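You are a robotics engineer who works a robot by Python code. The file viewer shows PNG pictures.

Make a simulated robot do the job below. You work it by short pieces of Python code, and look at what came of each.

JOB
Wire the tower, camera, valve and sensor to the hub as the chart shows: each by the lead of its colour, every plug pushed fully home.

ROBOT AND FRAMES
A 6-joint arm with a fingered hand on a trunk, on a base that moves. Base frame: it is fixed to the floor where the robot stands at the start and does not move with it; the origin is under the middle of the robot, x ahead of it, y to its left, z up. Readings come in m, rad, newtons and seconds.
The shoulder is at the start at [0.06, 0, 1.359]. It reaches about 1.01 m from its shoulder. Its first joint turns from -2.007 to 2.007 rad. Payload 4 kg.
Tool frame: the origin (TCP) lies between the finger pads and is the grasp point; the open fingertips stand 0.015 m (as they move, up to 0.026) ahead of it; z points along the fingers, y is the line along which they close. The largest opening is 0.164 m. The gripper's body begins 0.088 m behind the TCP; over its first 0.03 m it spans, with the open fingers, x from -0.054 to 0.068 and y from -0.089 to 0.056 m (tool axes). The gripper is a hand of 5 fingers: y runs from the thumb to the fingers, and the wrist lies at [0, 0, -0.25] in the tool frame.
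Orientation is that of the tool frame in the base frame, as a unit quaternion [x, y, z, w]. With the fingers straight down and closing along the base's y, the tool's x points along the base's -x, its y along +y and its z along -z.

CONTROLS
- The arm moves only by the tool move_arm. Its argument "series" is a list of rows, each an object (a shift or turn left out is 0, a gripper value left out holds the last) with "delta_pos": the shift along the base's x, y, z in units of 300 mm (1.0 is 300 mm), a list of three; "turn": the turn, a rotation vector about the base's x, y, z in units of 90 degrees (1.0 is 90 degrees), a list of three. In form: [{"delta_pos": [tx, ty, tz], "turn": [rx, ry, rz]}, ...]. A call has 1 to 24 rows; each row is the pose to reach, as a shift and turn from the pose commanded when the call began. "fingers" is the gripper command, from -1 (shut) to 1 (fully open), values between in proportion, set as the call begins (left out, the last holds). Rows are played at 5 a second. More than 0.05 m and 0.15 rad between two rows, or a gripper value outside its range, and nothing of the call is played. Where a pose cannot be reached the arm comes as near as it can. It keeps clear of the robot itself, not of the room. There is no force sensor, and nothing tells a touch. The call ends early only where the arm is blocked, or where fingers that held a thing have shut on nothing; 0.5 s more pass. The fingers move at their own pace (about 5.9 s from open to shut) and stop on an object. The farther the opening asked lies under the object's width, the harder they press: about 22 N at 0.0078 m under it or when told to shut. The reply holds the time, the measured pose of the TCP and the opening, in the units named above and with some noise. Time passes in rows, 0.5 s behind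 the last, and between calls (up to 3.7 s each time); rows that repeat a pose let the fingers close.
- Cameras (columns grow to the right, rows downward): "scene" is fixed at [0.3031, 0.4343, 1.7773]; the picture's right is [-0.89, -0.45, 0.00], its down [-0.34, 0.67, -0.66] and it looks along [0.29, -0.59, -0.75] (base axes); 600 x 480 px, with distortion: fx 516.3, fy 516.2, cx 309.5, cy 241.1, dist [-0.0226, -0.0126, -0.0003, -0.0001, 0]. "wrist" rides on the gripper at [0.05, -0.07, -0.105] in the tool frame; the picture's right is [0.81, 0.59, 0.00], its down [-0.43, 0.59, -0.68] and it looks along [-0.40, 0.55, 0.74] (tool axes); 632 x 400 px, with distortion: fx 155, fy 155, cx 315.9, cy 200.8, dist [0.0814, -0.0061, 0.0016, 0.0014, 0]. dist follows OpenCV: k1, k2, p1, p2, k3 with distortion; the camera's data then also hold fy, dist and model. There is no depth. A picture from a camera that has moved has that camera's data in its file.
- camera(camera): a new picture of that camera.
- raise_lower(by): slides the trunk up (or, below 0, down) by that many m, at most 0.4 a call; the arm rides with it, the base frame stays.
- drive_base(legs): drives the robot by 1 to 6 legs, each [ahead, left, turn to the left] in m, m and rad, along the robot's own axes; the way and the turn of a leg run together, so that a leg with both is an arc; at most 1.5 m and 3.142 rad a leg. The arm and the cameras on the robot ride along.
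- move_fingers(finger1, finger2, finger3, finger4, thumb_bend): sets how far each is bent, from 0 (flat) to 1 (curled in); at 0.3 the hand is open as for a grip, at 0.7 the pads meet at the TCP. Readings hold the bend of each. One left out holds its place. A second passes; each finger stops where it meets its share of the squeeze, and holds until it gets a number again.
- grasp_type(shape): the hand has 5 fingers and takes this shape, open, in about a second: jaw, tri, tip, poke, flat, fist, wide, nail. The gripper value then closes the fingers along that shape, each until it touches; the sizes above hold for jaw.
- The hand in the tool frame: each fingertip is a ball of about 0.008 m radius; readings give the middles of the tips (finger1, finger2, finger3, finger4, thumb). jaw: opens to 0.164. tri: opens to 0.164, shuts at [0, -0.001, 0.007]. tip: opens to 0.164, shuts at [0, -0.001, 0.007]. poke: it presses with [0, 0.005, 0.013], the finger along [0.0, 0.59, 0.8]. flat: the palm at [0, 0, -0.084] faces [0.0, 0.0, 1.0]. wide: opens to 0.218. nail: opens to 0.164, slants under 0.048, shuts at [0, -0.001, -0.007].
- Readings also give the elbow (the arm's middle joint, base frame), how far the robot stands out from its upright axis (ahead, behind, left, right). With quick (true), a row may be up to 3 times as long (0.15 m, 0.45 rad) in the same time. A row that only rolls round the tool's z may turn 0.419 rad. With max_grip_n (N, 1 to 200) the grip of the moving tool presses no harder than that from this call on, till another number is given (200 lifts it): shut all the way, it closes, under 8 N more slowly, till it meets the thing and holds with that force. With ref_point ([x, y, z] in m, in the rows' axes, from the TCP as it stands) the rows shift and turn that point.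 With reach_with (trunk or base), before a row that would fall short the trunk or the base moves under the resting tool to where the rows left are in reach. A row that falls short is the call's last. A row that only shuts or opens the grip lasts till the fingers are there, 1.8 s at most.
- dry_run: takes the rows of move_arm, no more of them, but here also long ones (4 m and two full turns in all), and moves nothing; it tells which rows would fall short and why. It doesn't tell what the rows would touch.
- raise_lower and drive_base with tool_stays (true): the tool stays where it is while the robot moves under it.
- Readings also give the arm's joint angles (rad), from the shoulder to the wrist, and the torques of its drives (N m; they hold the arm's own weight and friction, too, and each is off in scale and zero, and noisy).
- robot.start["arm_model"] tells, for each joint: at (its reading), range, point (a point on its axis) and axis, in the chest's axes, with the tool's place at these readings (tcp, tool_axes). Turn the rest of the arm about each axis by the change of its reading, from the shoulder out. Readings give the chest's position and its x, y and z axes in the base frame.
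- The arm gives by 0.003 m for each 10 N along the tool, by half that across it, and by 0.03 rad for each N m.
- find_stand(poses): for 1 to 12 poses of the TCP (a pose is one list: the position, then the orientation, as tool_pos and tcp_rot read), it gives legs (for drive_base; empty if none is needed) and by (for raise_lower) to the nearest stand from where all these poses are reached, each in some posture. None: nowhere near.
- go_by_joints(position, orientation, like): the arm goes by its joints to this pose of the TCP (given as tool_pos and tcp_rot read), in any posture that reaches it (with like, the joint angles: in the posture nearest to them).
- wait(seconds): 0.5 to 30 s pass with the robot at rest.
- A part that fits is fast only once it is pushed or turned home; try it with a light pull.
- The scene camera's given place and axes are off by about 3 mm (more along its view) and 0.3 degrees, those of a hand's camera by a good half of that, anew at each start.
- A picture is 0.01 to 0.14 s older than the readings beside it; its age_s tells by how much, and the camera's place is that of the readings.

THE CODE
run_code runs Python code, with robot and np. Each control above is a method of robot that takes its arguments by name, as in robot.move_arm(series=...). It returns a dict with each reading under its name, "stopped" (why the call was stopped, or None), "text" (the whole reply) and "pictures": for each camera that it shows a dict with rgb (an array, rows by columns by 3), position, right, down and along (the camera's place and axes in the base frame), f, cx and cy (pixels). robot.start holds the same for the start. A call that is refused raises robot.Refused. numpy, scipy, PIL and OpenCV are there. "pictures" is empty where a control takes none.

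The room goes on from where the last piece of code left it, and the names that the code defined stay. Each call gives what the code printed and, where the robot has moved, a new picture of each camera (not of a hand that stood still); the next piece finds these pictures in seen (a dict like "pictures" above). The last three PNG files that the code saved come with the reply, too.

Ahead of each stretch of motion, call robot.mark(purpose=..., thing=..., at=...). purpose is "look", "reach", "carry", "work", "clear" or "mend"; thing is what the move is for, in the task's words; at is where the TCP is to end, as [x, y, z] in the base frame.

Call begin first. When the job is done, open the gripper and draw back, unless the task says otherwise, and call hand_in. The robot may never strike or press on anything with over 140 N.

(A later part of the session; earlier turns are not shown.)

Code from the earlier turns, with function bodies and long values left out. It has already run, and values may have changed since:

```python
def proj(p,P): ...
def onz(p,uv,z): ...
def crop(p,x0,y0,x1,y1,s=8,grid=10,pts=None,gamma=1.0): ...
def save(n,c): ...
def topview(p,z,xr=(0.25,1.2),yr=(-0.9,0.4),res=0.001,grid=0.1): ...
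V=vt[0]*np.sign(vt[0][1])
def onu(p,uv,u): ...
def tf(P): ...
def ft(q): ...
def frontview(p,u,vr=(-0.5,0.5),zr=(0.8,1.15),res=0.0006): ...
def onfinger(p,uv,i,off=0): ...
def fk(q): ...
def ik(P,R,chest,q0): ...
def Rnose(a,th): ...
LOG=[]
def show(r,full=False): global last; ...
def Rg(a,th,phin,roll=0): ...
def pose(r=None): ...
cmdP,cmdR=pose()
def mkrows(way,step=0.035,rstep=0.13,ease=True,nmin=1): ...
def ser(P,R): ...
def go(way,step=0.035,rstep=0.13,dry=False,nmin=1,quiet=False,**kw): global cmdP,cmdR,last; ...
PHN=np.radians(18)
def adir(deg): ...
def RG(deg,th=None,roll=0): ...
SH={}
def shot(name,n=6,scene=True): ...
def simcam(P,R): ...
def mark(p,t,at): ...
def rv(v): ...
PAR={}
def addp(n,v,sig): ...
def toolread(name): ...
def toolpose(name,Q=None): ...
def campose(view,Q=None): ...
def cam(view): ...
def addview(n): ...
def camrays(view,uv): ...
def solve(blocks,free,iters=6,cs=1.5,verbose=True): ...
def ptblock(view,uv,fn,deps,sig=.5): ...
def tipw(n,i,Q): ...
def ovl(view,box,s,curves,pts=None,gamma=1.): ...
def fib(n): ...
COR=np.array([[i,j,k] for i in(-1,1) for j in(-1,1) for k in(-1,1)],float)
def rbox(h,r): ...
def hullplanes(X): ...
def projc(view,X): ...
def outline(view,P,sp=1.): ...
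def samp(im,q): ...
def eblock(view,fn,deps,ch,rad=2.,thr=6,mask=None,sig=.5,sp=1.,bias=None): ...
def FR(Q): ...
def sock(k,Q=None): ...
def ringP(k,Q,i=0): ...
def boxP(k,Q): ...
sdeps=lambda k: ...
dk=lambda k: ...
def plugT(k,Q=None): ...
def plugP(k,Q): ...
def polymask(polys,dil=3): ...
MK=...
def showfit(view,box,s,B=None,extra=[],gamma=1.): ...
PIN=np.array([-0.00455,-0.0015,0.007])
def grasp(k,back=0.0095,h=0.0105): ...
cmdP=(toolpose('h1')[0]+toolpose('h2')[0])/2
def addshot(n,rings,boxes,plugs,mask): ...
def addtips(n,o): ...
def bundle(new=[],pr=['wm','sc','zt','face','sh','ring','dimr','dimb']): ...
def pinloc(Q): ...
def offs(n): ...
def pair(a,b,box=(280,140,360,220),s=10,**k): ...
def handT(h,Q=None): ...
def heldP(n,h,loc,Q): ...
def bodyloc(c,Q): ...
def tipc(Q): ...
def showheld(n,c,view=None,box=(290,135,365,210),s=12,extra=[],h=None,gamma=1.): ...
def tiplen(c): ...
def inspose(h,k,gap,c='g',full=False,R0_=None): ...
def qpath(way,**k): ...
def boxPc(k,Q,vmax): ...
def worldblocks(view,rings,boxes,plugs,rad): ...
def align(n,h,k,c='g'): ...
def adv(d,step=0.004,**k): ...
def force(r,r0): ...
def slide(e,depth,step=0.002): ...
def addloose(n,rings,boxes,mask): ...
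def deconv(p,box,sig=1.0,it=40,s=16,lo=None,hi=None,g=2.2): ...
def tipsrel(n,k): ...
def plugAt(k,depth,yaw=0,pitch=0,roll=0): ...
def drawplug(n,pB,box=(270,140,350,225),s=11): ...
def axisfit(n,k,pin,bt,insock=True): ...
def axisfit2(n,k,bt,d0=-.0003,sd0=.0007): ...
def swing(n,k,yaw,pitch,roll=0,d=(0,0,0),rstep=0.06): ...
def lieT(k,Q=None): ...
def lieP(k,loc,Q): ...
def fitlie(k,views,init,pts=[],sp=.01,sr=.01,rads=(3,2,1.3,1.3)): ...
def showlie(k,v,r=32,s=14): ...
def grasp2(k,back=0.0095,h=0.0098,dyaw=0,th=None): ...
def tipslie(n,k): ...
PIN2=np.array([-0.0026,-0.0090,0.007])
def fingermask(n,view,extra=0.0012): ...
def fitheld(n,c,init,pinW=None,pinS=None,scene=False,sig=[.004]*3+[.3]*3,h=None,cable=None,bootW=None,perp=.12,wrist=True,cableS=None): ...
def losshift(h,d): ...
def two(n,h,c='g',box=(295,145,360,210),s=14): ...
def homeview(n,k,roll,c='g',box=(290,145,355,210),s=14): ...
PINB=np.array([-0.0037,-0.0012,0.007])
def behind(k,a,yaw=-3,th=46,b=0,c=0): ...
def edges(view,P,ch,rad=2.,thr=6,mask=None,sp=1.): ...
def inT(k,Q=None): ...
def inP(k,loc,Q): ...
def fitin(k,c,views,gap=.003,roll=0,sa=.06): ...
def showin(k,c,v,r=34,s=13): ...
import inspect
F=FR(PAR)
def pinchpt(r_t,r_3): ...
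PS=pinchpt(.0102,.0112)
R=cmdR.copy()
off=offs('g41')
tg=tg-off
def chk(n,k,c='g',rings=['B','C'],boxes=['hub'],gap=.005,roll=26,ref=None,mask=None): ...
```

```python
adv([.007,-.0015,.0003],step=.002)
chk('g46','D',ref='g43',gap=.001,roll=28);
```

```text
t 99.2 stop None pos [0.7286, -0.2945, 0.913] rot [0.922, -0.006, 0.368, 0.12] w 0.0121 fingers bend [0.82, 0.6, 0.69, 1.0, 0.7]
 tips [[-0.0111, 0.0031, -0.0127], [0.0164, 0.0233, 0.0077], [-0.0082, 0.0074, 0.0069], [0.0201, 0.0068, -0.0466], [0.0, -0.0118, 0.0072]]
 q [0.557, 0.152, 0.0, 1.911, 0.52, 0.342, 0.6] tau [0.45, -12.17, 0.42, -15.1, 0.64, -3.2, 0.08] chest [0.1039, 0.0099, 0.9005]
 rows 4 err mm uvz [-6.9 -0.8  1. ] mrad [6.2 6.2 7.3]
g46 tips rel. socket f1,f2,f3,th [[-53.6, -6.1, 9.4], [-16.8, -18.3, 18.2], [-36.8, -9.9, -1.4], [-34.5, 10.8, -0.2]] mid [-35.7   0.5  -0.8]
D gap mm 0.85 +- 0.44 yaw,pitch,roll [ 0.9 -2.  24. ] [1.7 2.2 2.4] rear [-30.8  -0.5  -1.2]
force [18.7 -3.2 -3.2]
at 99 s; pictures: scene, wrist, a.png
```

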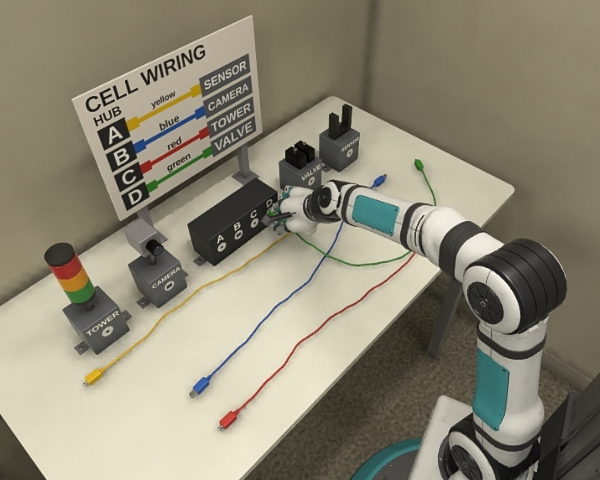

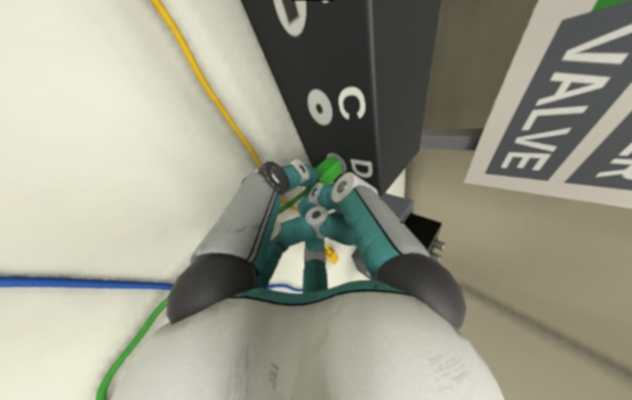

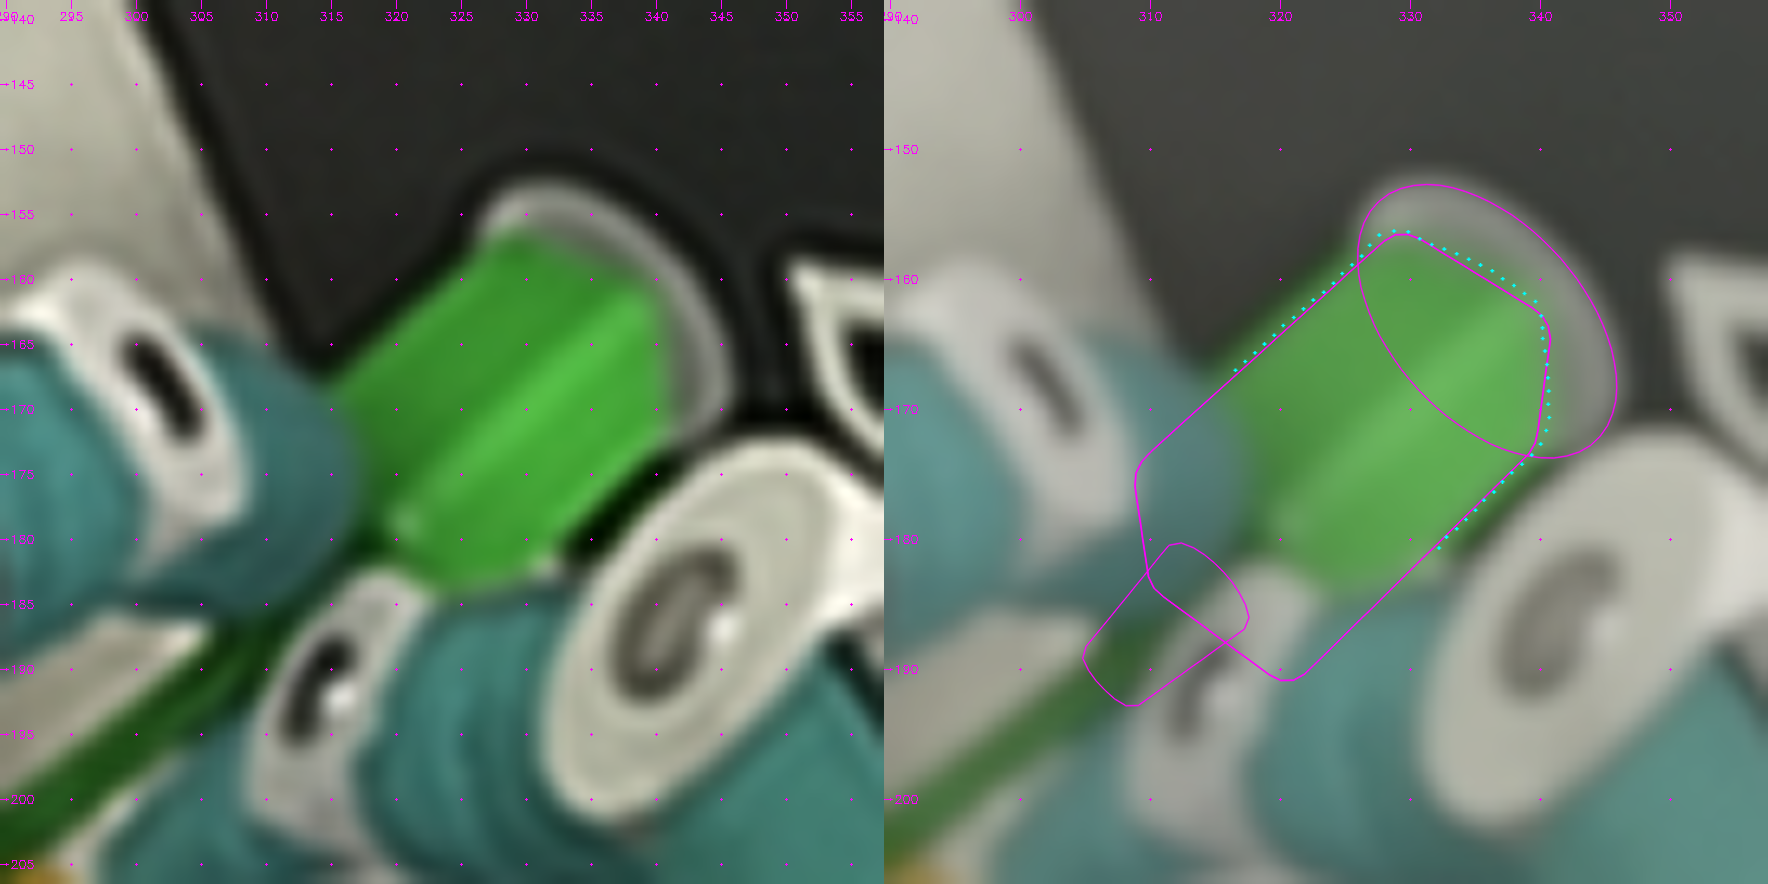

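```python
print({k:np.round(PAR[k]*1e3,2) for k in ['bp','pin','zt'] if k in PAR}, PAR[dk('g')], [k for k in PAR if not k.startswith(('T','H'))])
ims=[]
for n in ['g45','g46']:
    x,y=proj(cam(n),sock('D'))[0];box=(int(x)-20,int(y)-16,int(x)+16,int(y)+20)
    PAR['ID'][:]=[0,0,0,np.radians(22)]
    ims.append(np.hstack([deconv(SH[n],box,s=20,it=15),showfit(n,box,20,[],[inP('D',bodyloc('g',PAR),PAR),ringP('D',PAR)],gamma=1)]))
save('/tmp/a.png',np.vstack(ims))
for n in ['g45','g46']: fitin('D','g',[n],.001,22,sa=.01)
```

```text
{'pin': array([10.  ,  2.75]), 'zt': array([860.68])} [0.03   0.0152 0.0152] ['wm', 'sc', 'XyL', 'XyR', 'XgL', 'XgR', 'XbL', 'XbR', 'XrL', 'XrR', 'Xtower', 'Xcamera', 'XA', 'XB', 'XC', 'XD', 'Xvalve', 'Xsensor', 'zt', 'face', 'sh', 'ring', 'box', 'vtower', 'vcamera', 'vhub', 'vvalve', 'vsensor', 'pitch', 'dimr', 'dimb', 'PyL', 'PyR', 'PgL', 'PgR', 'PbL', 'PbR', 'PrL', 'PrR', 'brS', 'bbS', 'bpS', 'brW', 'bbW', 'bpW', 'pin', 'bhW', 'LgL', 'ID']
D gap mm 1.37 +- 0.23 yaw,pitch,roll [-1.1 -1.  26.5] [0.4 0.5 2.3] rear [-31.4   0.7  -0.6]
D gap mm 1.15 +- 0.22 yaw,pitch,roll [-0.2 -0.2 24. ] [0.5 0.5 2.4] rear [-31.2   0.1  -0.1]
at 99 s; pictures: a.png
```

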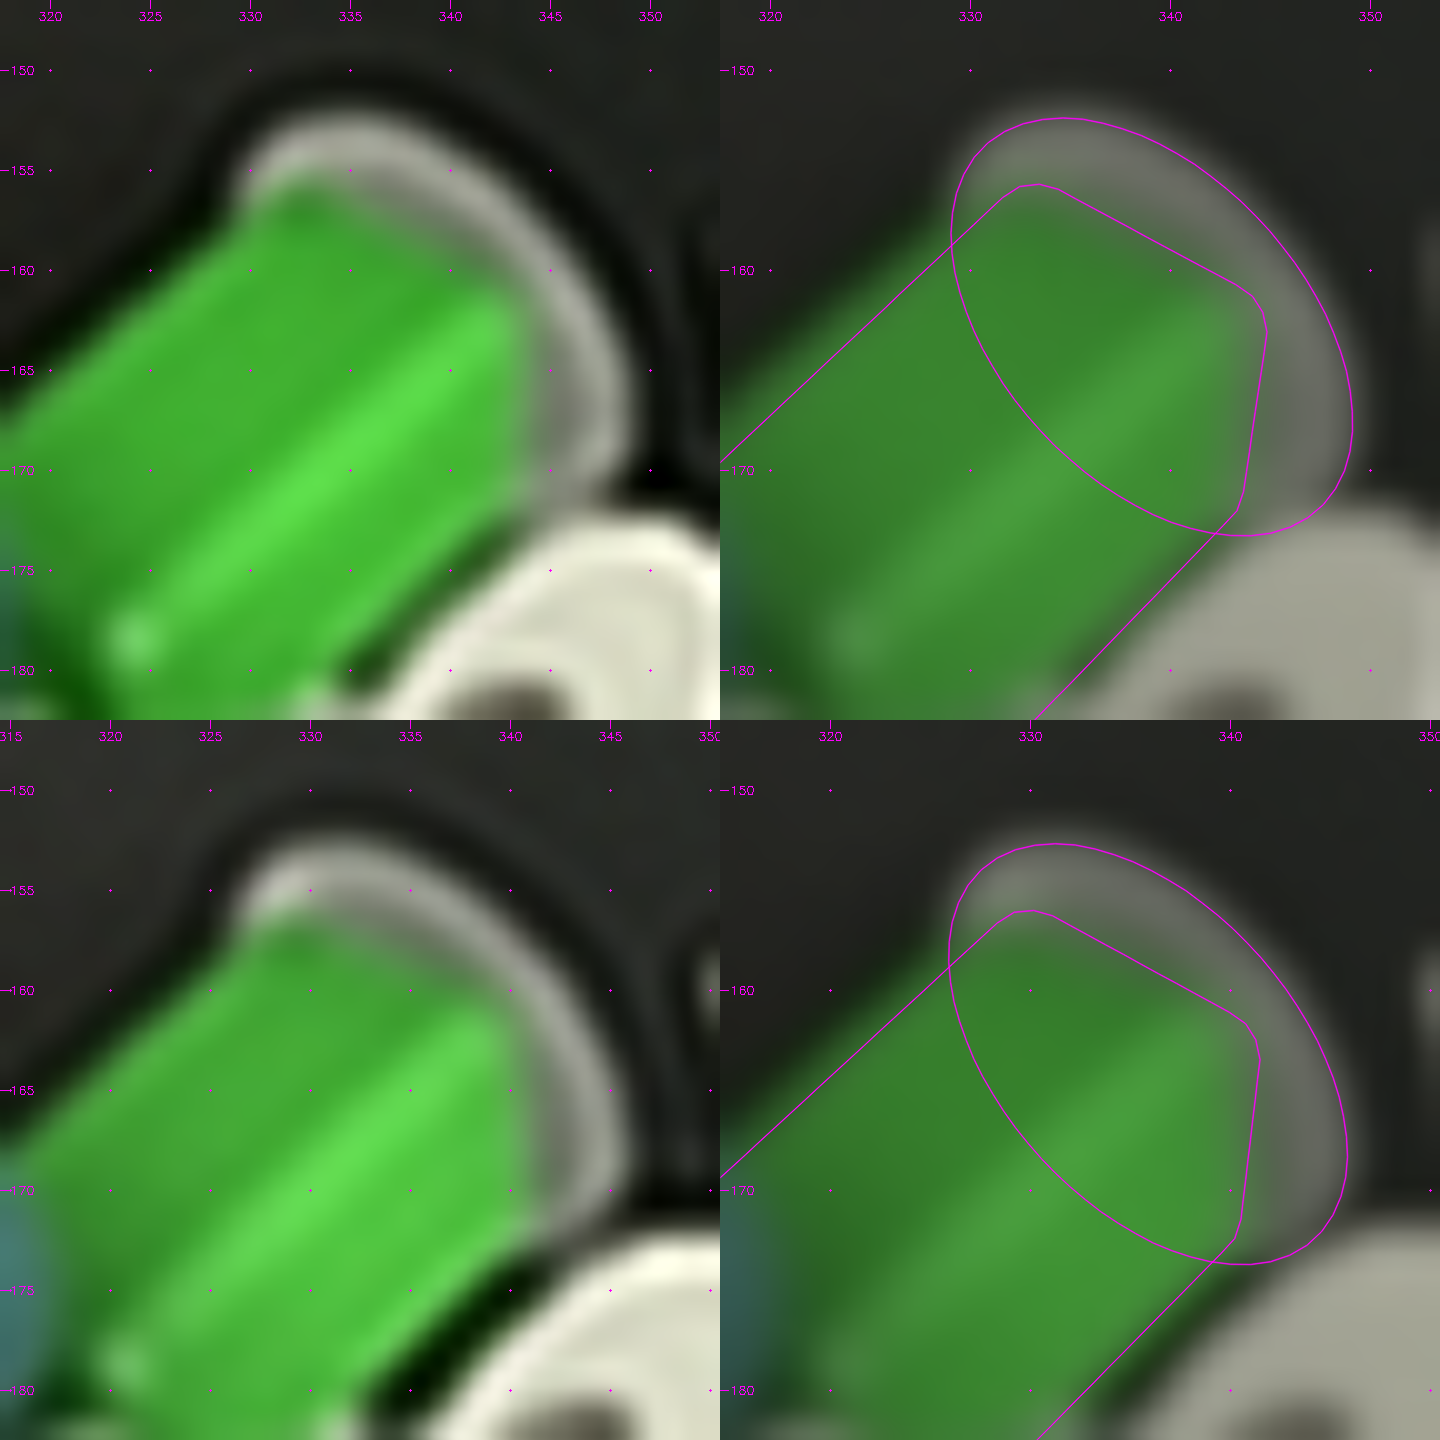

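```python
mark('work','light pull on green plug in hub D',cmdP+F@[-.016,0,0])
adv([-.0165,.0007,.0005],step=.004)
chk('g47','D',ref='g43',gap=.001,roll=24);fitin('D','g',['g47'],.001,22,sa=.01)
```

```text
t 100.7 stop None pos [0.7242, -0.2913, 0.9108] rot [0.92, -0.009, 0.371, 0.125] w 0.01 fingers bend [0.82, 0.6, 0.69, 1.0, 0.7]
 tips [[-0.0108, 0.004, -0.0134], [0.0164, 0.0233, 0.0077], [-0.0052, 0.0086, 0.0073], [0.0201, 0.0068, -0.0466], [0.0003, -0.009, 0.006]]
 q [0.559, 0.126, 0.0, 1.948, 0.548, 0.321, 0.572] tau [1.98, -15.07, 0.8, -8.53, -0.13, 0.04, 0.03] chest [0.1058, 0.0101, 0.9022]
 rows 5 err mm uvz [ 4.4  0.2 -1.7] mrad [-1.3 -1.4 -1.2]
g47 tips rel. socket f1,f2,f3,th [[-59.6, -7.1, 9.0], [-22.8, -18.6, 17.3], [-40.1, -10.6, -0.5], [-40.4, 7.9, 0.2]] mid [-40.3  -1.3  -0.1]
D gap mm 0.88 +- 0.4 yaw,pitch,roll [ 3.5 -0.6 17.6] [1.7 2.  2.3] rear [-30.8  -2.   -0.3]
force [-7.2 -0.4  0.7]
D gap mm 1.31 +- 0.23 yaw,pitch,roll [ 1.3  0.9 18.5] [0.4 0.5 2.3] rear [-31.3  -0.7   0.5]
at 101 s; pictures: scene, wrist, a.png
```

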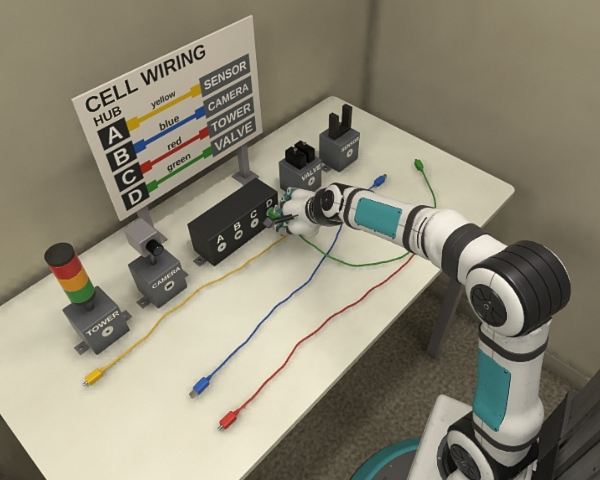

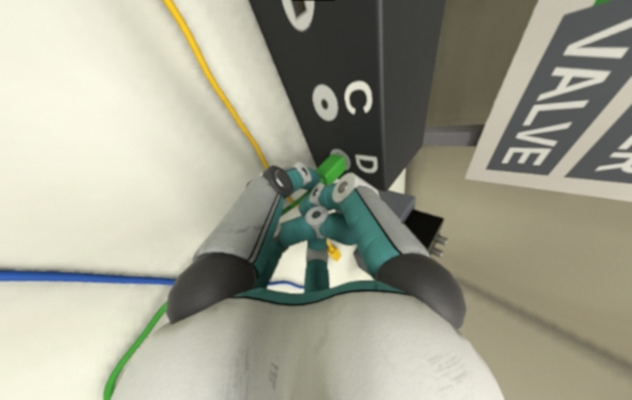

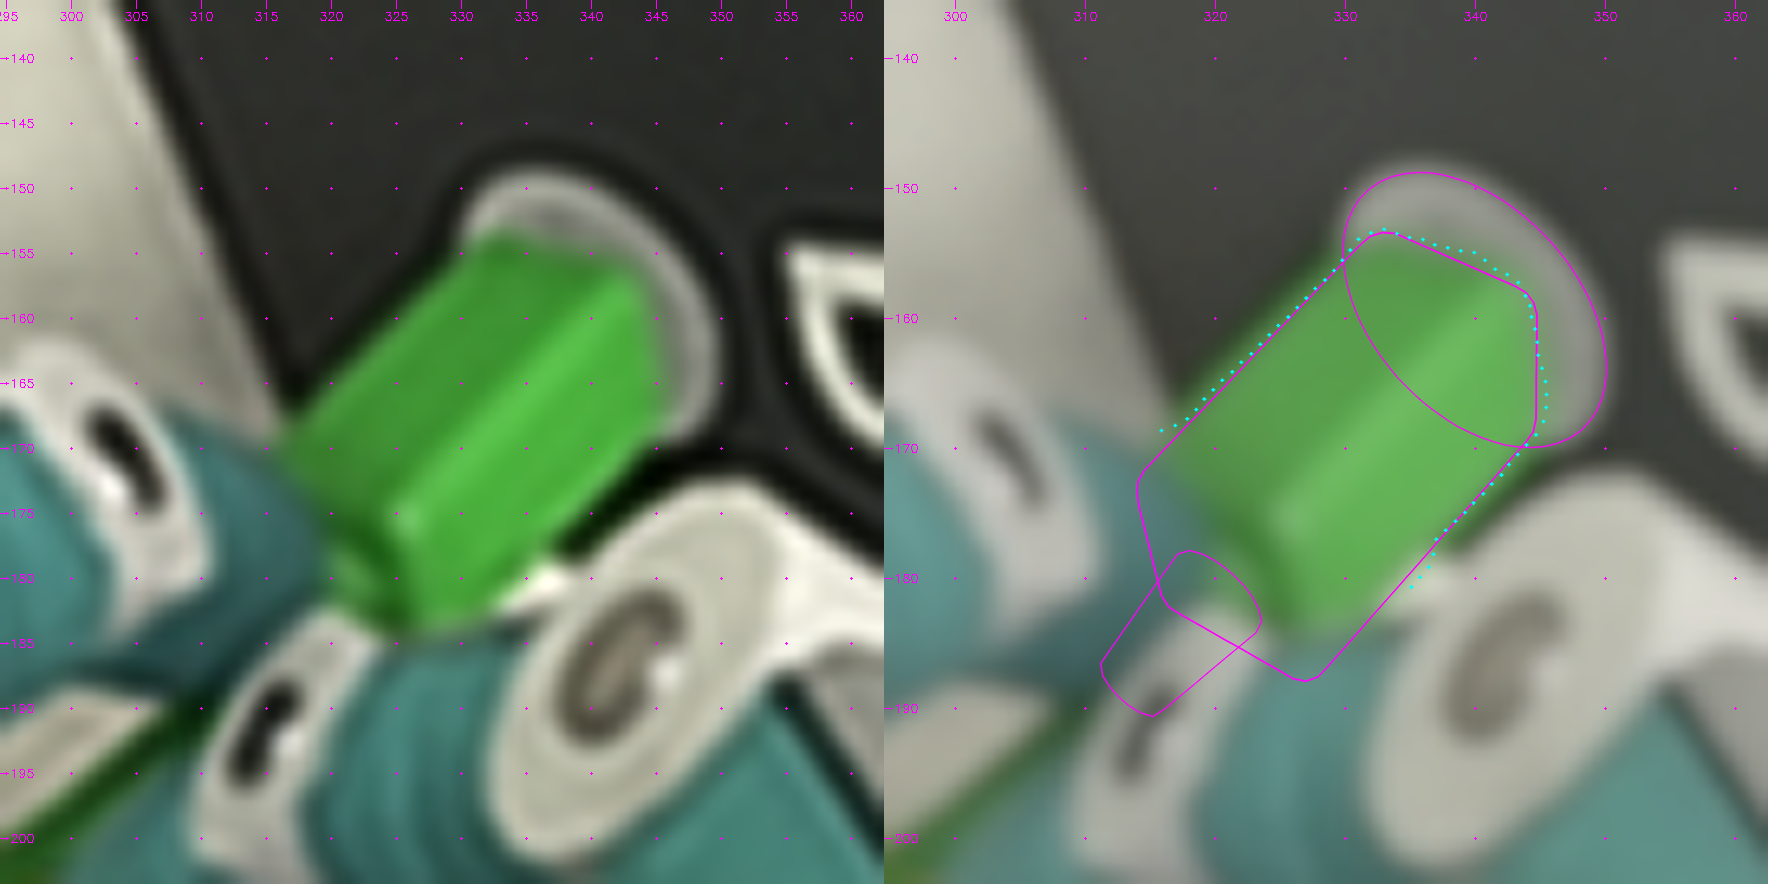

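```python
import linecache,re
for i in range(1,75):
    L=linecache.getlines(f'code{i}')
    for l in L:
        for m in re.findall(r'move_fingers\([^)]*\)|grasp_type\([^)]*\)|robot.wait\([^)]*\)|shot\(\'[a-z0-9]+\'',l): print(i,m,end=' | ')
print()
for r in LOG:
    t=np.array(r['fingertips'])*1e3
    print(r['time'],r['bend'],'f3',t[2].round(1),'r%.1f'%np.hypot(*t[2,:2]),'th',t[4].round(1),'d%.1f'%np.linalg.norm(t[2]-t[4]),'z%.0f'%((r['tool_pos'][2]-.8607)*1e3))
print(PAR['dimb'],PAR['PbR'],PAR['PbL']);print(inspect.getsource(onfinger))
```

```text
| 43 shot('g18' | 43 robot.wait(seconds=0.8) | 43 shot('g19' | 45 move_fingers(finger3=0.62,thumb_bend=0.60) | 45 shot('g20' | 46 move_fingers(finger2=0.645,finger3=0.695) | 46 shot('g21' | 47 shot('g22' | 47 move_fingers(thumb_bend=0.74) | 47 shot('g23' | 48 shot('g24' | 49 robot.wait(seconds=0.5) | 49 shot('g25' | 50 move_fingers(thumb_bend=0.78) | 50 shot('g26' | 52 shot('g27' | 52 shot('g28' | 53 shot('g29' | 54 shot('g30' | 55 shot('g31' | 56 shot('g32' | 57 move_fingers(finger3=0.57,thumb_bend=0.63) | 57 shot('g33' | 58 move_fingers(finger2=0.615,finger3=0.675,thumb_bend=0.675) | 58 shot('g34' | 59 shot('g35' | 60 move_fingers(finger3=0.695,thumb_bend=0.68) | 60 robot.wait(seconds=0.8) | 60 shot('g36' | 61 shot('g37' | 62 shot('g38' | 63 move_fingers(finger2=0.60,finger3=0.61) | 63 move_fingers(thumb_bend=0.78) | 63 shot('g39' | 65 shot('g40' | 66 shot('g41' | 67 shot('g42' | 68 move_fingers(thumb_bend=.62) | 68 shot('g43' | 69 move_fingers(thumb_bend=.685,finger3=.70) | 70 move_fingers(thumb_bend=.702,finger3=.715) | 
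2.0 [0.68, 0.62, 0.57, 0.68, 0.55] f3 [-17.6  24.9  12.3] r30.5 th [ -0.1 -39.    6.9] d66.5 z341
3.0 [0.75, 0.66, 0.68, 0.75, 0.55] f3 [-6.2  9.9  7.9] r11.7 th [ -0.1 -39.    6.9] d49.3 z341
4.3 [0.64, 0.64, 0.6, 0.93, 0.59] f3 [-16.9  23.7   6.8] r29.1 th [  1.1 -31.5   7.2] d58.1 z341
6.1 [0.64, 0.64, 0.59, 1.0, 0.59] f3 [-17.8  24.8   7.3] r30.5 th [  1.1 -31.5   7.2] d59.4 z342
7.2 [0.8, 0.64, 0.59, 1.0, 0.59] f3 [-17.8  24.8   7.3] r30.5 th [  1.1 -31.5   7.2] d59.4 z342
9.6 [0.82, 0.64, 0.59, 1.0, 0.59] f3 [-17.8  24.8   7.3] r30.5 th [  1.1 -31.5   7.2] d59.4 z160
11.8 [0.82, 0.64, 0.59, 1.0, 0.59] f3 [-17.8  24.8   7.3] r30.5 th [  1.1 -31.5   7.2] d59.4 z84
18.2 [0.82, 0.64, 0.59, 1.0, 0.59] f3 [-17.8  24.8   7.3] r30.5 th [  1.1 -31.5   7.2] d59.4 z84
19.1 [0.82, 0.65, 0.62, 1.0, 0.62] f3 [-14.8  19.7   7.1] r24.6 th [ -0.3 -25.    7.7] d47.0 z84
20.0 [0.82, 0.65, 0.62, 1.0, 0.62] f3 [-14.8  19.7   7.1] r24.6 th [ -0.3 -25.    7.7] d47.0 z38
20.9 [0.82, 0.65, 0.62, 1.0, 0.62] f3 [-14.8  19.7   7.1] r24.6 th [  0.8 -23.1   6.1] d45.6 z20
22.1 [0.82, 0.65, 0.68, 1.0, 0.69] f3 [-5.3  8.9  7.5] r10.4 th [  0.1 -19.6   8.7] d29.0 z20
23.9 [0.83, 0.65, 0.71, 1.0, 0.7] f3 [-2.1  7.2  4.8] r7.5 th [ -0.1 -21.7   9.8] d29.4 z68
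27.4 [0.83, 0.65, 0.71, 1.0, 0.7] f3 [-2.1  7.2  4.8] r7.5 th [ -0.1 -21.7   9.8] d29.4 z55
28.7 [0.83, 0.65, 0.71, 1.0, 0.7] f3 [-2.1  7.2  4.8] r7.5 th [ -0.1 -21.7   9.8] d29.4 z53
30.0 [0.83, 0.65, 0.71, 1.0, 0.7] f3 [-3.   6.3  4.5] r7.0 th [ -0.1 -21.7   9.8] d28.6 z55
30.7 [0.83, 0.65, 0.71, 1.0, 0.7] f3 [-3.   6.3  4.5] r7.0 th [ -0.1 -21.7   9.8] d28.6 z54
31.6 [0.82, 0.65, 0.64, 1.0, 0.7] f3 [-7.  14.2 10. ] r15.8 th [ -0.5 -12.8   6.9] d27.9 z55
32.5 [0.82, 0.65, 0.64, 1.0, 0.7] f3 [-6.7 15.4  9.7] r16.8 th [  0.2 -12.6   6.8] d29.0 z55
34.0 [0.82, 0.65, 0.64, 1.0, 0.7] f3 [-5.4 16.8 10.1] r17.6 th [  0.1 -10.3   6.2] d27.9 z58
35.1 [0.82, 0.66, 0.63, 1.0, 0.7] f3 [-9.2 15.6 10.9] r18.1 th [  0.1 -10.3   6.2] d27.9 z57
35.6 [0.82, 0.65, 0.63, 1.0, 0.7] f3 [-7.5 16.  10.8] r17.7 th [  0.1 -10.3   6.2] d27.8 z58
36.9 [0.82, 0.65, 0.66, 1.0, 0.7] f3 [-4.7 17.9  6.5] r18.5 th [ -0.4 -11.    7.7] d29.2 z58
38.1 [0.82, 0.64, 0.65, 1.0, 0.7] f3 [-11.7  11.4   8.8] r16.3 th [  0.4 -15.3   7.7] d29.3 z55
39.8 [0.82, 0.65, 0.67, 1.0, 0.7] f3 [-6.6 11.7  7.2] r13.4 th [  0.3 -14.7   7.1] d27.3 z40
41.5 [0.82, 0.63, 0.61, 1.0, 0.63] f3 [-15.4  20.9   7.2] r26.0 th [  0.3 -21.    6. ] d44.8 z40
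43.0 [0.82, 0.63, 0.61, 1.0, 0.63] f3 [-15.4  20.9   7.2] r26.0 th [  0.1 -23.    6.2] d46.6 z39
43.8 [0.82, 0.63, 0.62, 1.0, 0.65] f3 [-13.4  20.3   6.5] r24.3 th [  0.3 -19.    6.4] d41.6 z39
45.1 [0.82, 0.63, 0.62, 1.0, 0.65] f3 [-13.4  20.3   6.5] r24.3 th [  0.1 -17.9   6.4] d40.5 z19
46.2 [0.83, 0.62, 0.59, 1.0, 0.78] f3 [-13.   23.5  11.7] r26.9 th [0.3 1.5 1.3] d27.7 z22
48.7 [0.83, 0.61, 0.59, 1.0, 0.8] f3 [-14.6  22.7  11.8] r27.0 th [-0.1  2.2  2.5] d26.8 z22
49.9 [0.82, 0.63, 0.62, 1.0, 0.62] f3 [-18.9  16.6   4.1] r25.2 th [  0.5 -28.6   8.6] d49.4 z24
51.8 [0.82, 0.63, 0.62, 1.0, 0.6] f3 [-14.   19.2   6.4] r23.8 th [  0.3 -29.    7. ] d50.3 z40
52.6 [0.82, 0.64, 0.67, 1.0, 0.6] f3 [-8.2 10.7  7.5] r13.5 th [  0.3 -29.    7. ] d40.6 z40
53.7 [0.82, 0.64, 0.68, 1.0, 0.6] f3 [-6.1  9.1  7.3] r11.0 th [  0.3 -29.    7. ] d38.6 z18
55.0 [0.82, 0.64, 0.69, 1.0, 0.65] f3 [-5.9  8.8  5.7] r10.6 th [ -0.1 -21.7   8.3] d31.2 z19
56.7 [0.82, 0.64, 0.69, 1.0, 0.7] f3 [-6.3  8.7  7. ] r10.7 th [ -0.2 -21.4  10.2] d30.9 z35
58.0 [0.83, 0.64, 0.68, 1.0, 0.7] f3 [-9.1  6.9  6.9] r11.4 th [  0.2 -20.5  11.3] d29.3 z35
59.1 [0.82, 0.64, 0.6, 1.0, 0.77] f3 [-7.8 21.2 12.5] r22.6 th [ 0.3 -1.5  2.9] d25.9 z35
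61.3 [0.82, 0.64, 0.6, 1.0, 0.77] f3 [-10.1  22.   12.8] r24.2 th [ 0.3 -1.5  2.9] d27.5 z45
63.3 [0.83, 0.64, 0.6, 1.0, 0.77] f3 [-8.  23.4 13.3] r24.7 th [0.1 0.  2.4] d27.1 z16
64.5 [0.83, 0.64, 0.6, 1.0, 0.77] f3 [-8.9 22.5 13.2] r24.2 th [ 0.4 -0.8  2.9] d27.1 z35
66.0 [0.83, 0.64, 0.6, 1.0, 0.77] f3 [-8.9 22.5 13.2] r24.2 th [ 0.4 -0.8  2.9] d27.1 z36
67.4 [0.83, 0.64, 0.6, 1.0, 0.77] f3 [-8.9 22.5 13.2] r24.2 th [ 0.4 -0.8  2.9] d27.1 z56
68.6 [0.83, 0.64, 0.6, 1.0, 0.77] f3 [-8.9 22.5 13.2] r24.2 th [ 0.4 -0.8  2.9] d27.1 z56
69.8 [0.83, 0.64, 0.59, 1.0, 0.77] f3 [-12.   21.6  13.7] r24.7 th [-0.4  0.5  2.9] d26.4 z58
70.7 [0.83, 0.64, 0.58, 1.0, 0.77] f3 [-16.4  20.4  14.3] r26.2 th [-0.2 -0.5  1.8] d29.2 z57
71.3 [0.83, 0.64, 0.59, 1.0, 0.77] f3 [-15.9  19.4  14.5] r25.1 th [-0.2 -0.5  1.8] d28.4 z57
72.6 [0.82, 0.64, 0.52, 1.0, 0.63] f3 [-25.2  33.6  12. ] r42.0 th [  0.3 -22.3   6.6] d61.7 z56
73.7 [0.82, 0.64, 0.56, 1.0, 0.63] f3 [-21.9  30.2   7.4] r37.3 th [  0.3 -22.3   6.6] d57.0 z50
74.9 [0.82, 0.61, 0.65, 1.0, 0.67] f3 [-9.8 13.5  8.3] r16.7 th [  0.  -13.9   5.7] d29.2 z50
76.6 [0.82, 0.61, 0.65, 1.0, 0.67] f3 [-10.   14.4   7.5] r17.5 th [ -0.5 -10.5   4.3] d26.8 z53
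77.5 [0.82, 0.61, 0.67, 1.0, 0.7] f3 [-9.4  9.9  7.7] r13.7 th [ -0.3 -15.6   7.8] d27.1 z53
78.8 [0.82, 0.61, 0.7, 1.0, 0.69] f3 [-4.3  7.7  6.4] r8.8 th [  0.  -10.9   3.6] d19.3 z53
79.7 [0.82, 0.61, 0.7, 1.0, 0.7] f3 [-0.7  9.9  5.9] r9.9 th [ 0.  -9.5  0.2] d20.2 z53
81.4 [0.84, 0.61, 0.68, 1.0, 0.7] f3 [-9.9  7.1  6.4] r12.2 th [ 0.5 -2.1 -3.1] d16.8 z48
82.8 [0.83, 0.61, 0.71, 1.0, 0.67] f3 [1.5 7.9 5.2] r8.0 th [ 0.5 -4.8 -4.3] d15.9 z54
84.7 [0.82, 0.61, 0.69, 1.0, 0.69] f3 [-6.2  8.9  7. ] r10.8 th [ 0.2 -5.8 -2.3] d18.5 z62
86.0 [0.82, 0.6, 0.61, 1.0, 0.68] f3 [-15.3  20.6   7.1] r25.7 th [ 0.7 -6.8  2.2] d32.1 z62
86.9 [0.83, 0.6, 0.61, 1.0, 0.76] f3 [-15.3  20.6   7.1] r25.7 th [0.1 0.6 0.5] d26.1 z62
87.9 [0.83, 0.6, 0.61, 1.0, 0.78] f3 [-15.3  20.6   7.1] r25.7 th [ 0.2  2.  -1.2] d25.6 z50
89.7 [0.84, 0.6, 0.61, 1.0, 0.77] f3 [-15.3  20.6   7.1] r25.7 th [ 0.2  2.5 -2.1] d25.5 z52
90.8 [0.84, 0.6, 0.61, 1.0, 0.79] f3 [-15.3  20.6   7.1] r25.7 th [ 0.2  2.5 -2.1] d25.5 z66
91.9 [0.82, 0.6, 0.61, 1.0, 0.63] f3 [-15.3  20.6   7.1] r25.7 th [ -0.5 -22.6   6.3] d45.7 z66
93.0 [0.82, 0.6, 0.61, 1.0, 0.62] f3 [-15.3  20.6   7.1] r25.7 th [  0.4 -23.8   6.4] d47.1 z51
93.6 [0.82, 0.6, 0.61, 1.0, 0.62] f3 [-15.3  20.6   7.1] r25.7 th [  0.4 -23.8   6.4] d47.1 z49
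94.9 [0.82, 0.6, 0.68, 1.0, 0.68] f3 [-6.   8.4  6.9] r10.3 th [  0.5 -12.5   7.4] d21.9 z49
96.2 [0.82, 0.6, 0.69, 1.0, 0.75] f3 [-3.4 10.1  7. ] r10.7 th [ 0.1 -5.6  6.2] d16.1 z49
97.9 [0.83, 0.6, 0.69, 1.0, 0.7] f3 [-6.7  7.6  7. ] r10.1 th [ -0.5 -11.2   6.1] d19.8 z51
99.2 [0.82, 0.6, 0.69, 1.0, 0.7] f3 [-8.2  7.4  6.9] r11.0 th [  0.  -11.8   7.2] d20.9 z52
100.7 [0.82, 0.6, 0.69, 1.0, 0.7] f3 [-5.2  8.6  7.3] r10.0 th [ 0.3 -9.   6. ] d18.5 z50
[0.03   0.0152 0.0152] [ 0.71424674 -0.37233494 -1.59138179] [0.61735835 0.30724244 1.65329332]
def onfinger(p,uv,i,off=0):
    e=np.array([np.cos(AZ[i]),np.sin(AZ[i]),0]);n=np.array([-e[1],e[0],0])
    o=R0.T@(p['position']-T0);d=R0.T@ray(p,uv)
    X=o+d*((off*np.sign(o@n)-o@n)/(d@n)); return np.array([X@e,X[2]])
at 101 s; pictures: none, as the robot has not moved
```

```python
mark('clear','green plug in hub D',cmdP+F@[-.03,0,.04])
show(robot.move_fingers(thumb_bend=.615,finger3=.62,finger2=.635))
chk('g48','D',ref='g43',gap=.001,roll=20);
MK['g48_s']=None
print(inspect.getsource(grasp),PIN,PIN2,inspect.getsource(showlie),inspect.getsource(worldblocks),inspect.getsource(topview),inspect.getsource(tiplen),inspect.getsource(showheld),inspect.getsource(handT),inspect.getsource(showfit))
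print([tf(onz(cam('g48_s'),np.array(uv,float),.8607)).round(3) for uv in [(245,479),(440,272),(514,192),(335,97)]])
```

```text
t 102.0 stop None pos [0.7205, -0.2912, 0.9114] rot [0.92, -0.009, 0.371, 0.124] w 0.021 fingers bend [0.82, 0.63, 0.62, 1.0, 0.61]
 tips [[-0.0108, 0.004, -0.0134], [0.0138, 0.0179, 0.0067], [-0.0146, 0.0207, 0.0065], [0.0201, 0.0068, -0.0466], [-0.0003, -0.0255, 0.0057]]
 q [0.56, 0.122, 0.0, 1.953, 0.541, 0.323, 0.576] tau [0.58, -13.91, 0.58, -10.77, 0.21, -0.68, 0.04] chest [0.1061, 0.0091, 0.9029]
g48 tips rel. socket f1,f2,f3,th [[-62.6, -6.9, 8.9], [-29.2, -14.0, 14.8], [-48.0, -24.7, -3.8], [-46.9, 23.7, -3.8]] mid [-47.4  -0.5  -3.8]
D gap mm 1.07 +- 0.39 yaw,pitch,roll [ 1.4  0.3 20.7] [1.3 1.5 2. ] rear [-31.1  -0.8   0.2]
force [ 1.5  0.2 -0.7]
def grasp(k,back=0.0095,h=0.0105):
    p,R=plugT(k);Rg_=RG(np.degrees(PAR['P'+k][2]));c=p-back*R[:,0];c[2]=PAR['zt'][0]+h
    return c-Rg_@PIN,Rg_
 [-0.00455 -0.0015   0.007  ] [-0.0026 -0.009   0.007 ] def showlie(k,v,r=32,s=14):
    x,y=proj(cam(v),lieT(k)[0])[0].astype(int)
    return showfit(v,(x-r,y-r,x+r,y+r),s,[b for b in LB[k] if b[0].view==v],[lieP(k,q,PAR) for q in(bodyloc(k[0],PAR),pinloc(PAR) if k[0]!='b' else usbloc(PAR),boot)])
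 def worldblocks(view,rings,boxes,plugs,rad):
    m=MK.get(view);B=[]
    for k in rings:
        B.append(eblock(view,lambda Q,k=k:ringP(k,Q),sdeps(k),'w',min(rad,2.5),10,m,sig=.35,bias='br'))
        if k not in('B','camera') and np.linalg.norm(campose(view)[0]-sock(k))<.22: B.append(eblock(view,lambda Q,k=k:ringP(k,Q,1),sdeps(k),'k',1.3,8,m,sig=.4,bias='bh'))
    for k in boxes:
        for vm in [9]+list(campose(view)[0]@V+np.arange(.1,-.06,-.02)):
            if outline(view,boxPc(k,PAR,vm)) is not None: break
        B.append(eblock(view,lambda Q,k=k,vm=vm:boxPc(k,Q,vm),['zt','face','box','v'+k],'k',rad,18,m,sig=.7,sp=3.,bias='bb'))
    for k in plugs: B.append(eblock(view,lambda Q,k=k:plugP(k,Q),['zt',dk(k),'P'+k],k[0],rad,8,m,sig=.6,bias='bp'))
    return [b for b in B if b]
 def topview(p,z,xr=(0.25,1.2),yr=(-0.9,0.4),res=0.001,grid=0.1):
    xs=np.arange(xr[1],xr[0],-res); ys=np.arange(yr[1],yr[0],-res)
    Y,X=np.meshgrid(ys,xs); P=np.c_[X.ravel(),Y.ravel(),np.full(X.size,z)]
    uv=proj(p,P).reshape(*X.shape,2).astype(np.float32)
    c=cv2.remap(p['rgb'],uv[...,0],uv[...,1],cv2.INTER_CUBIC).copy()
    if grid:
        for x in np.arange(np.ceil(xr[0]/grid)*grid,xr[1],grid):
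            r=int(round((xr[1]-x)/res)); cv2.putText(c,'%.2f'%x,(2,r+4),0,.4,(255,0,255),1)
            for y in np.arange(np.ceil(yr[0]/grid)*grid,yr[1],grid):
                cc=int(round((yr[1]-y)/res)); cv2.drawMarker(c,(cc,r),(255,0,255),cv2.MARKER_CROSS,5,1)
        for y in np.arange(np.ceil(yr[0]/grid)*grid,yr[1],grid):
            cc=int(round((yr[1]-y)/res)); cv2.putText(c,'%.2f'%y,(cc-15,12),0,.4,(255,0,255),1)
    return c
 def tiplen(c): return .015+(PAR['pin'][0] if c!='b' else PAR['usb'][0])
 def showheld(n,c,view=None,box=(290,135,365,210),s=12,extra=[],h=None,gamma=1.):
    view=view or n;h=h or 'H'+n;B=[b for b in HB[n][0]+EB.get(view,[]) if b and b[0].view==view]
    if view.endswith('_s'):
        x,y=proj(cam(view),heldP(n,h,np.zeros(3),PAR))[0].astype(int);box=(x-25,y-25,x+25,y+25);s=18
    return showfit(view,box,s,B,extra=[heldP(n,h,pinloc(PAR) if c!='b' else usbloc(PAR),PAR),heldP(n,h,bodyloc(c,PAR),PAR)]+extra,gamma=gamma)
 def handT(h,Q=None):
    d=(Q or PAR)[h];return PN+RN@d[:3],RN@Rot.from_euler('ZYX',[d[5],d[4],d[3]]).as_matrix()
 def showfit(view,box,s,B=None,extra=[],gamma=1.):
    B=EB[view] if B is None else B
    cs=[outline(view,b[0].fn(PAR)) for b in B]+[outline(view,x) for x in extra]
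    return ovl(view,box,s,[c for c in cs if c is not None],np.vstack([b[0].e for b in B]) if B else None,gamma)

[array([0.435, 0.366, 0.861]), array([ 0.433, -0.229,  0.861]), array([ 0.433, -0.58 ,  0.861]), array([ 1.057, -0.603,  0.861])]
at 102 s; pictures: scene, wrist, a.png
```

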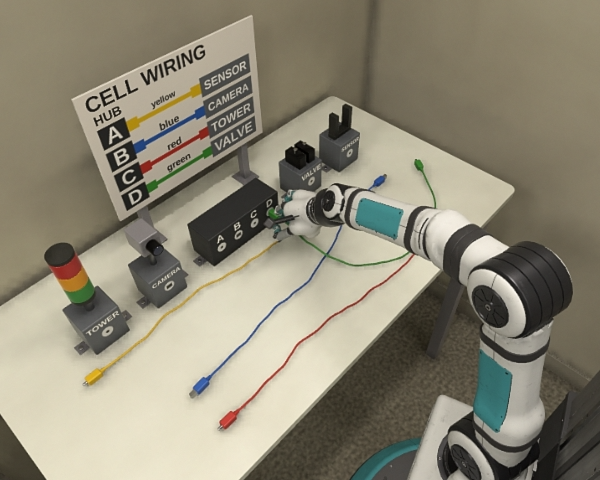

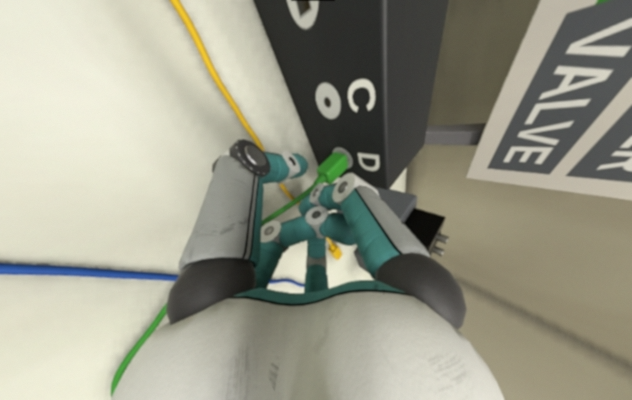

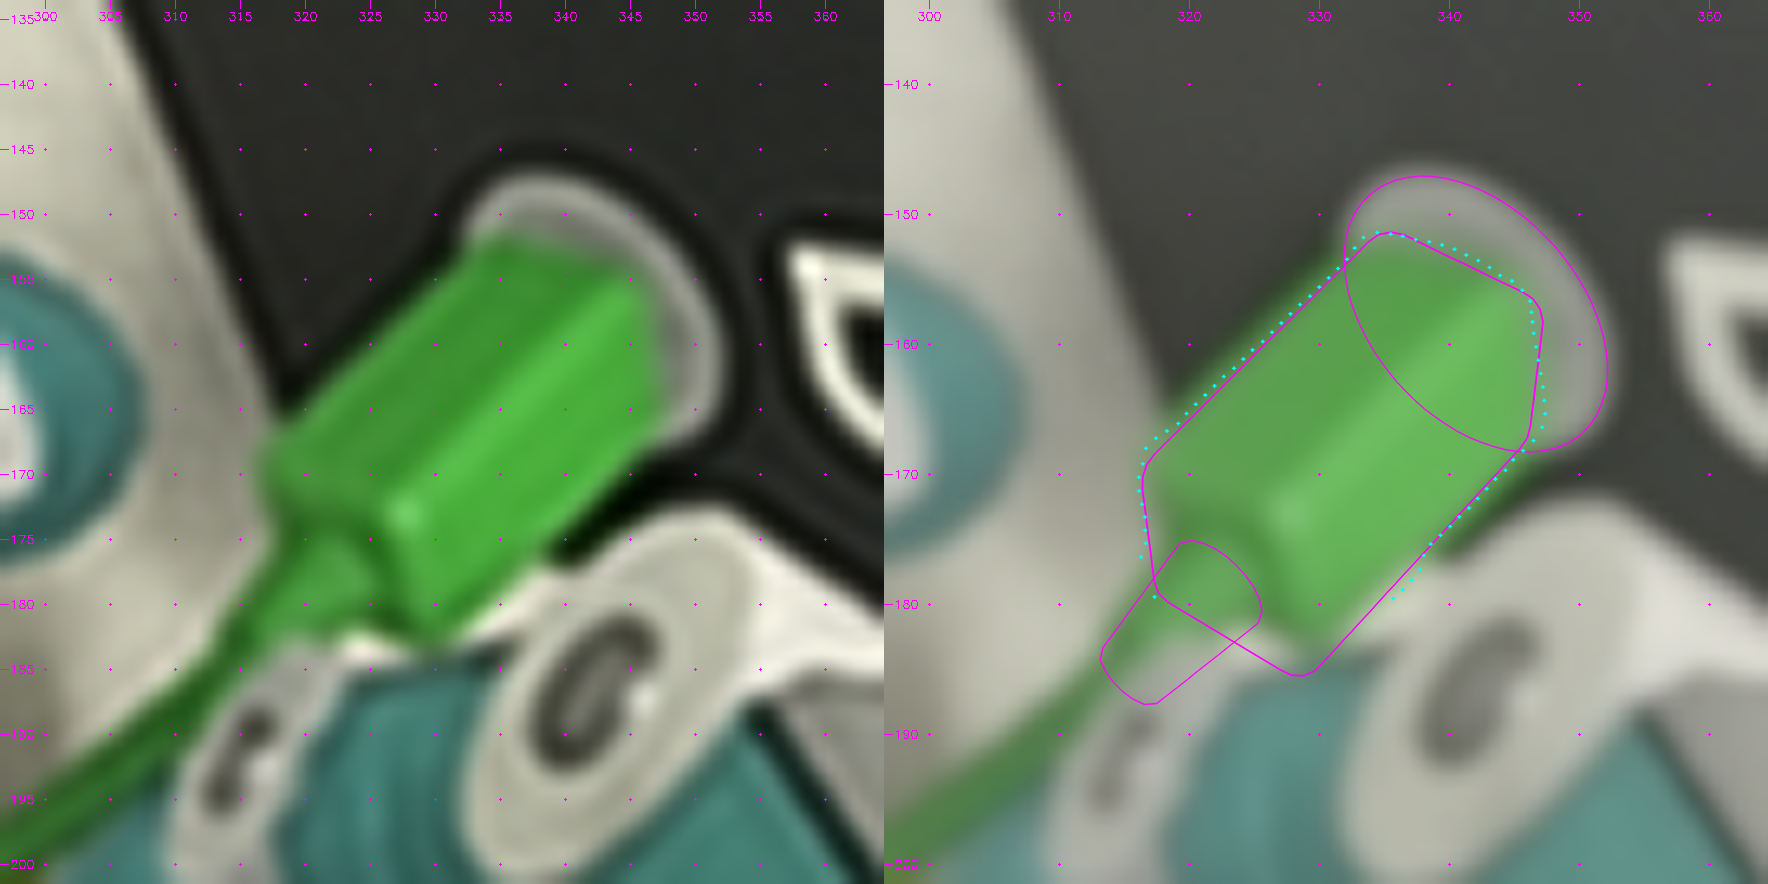

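```python
addp('usb',[.010,.006,.00225],[.002,.001,.0005])
def usbloc(Q):
    l,w,t=Q['usb'];return COR*np.array([l/2,w,t])+[.015+l/2,0,0]
fitlie('bR',['g48_s'],list(PAR['PbR'])+[0,0])
save('/tmp/a.png',showlie('bR','g48_s',r=22,s=18))
def graspS(k,back=0.0085,h=0.0098,dyaw=0,th=None):
    p,B=lieT(k);a=np.degrees(PAR['L'+k][2]);R=RG(a+dyaw,th);c=p-back*adir(a);c[2]=PAR['zt'][0]+h
    return c-R@PIN,R
PAR['LbR'][:3]=PAR['PbR']
Pg,Rgr=graspS('bR')
way=[(cmdP+F@[-.02,0,.035],RG(-5,np.radians(44)),.02),(ft([.70,-.22,.97]),RG(-50)),(Pg+[0,0,.05]+.01*V,Rgr),(Pg+[0,0,.025],Rgr,.015)]
qpath(way);go(way,dry=True)
print(tf(Pg),last['chest position'])
for k in ['w0','w1','w2','m1','h1','h2','g1','g2','g3','g4','g5']:
    if k in SH: print(k,tf(campose(k)[0]).round(3),proj(cam(k),sock('B')).round(0),proj(cam(k),sock('camera')).round(0),proj(cam(k),plugT('bL')[0]).round(0))
```

```text
bR [ 719.  -374.5] yaw,pitch,roll [-74.7   0.    0.1] sd [0.72 1.07] [3.  0.6 0.6] []
16 rows min [ 0.53 -0.01  0.    1.3  -0.74  0.35  0.68] max [0.71 0.56 0.   1.96 0.45 1.11 2.72] maxstep 0.31 err 0.0
16 rows every row is in reach
fingertips at the last pose, as now bent (base frame): [[0.584, -0.53, 0.907], [0.569, -0.561, 0.91], [0.564, -0.539, 0.893], [0.59, -0.533, 0.953], [0.61, -0.552, 0.894]]
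[ 0.71441823 -0.36300697  0.87892438] [0.1061, 0.0091, 0.9029]
w0 [ 0.346 -0.379  1.308] [[242. 230.]] [[267. 253.]] [[312. 247.]]
w1 [ 0.346 -0.379  1.308] [[242. 230.]] [[267. 252.]] [[312. 247.]]
w2 [ 0.445 -0.34   1.308] [[258. 219.]] [[281. 245.]] [[328. 240.]]
m1 [ 0.551 -0.073  1.115] [[272. 239.]] [[341. 226.]] [[392. 154.]]
h1 [0.588 0.15  1.04 ] [[225. 368.]] [[335. 245.]] [[325.  83.]]
h2 [0.587 0.15  1.041] [[226. 366.]] [[335. 245.]] [[325.  84.]]
g1 [0.584 0.139 0.994] [[250. 418.]] [[360. 258.]] [[356.  78.]]
g2 [0.583 0.16  0.974] [[236. 484.]] [[365. 280.]] [[361.  85.]]
g3 [0.582 0.159 0.975] [[238. 481.]] [[365. 279.]] [[362.  85.]]
g4 [0.583 0.129 1.023] [[247. 374.]] [[348. 245.]] [[341.  83.]]
g5 [0.725 0.    1.01 ] [[295. -33.]] [[ -315. -1660.]] [[707. 445.]]
at 102 s; pictures: scene, wrist, a.png
```

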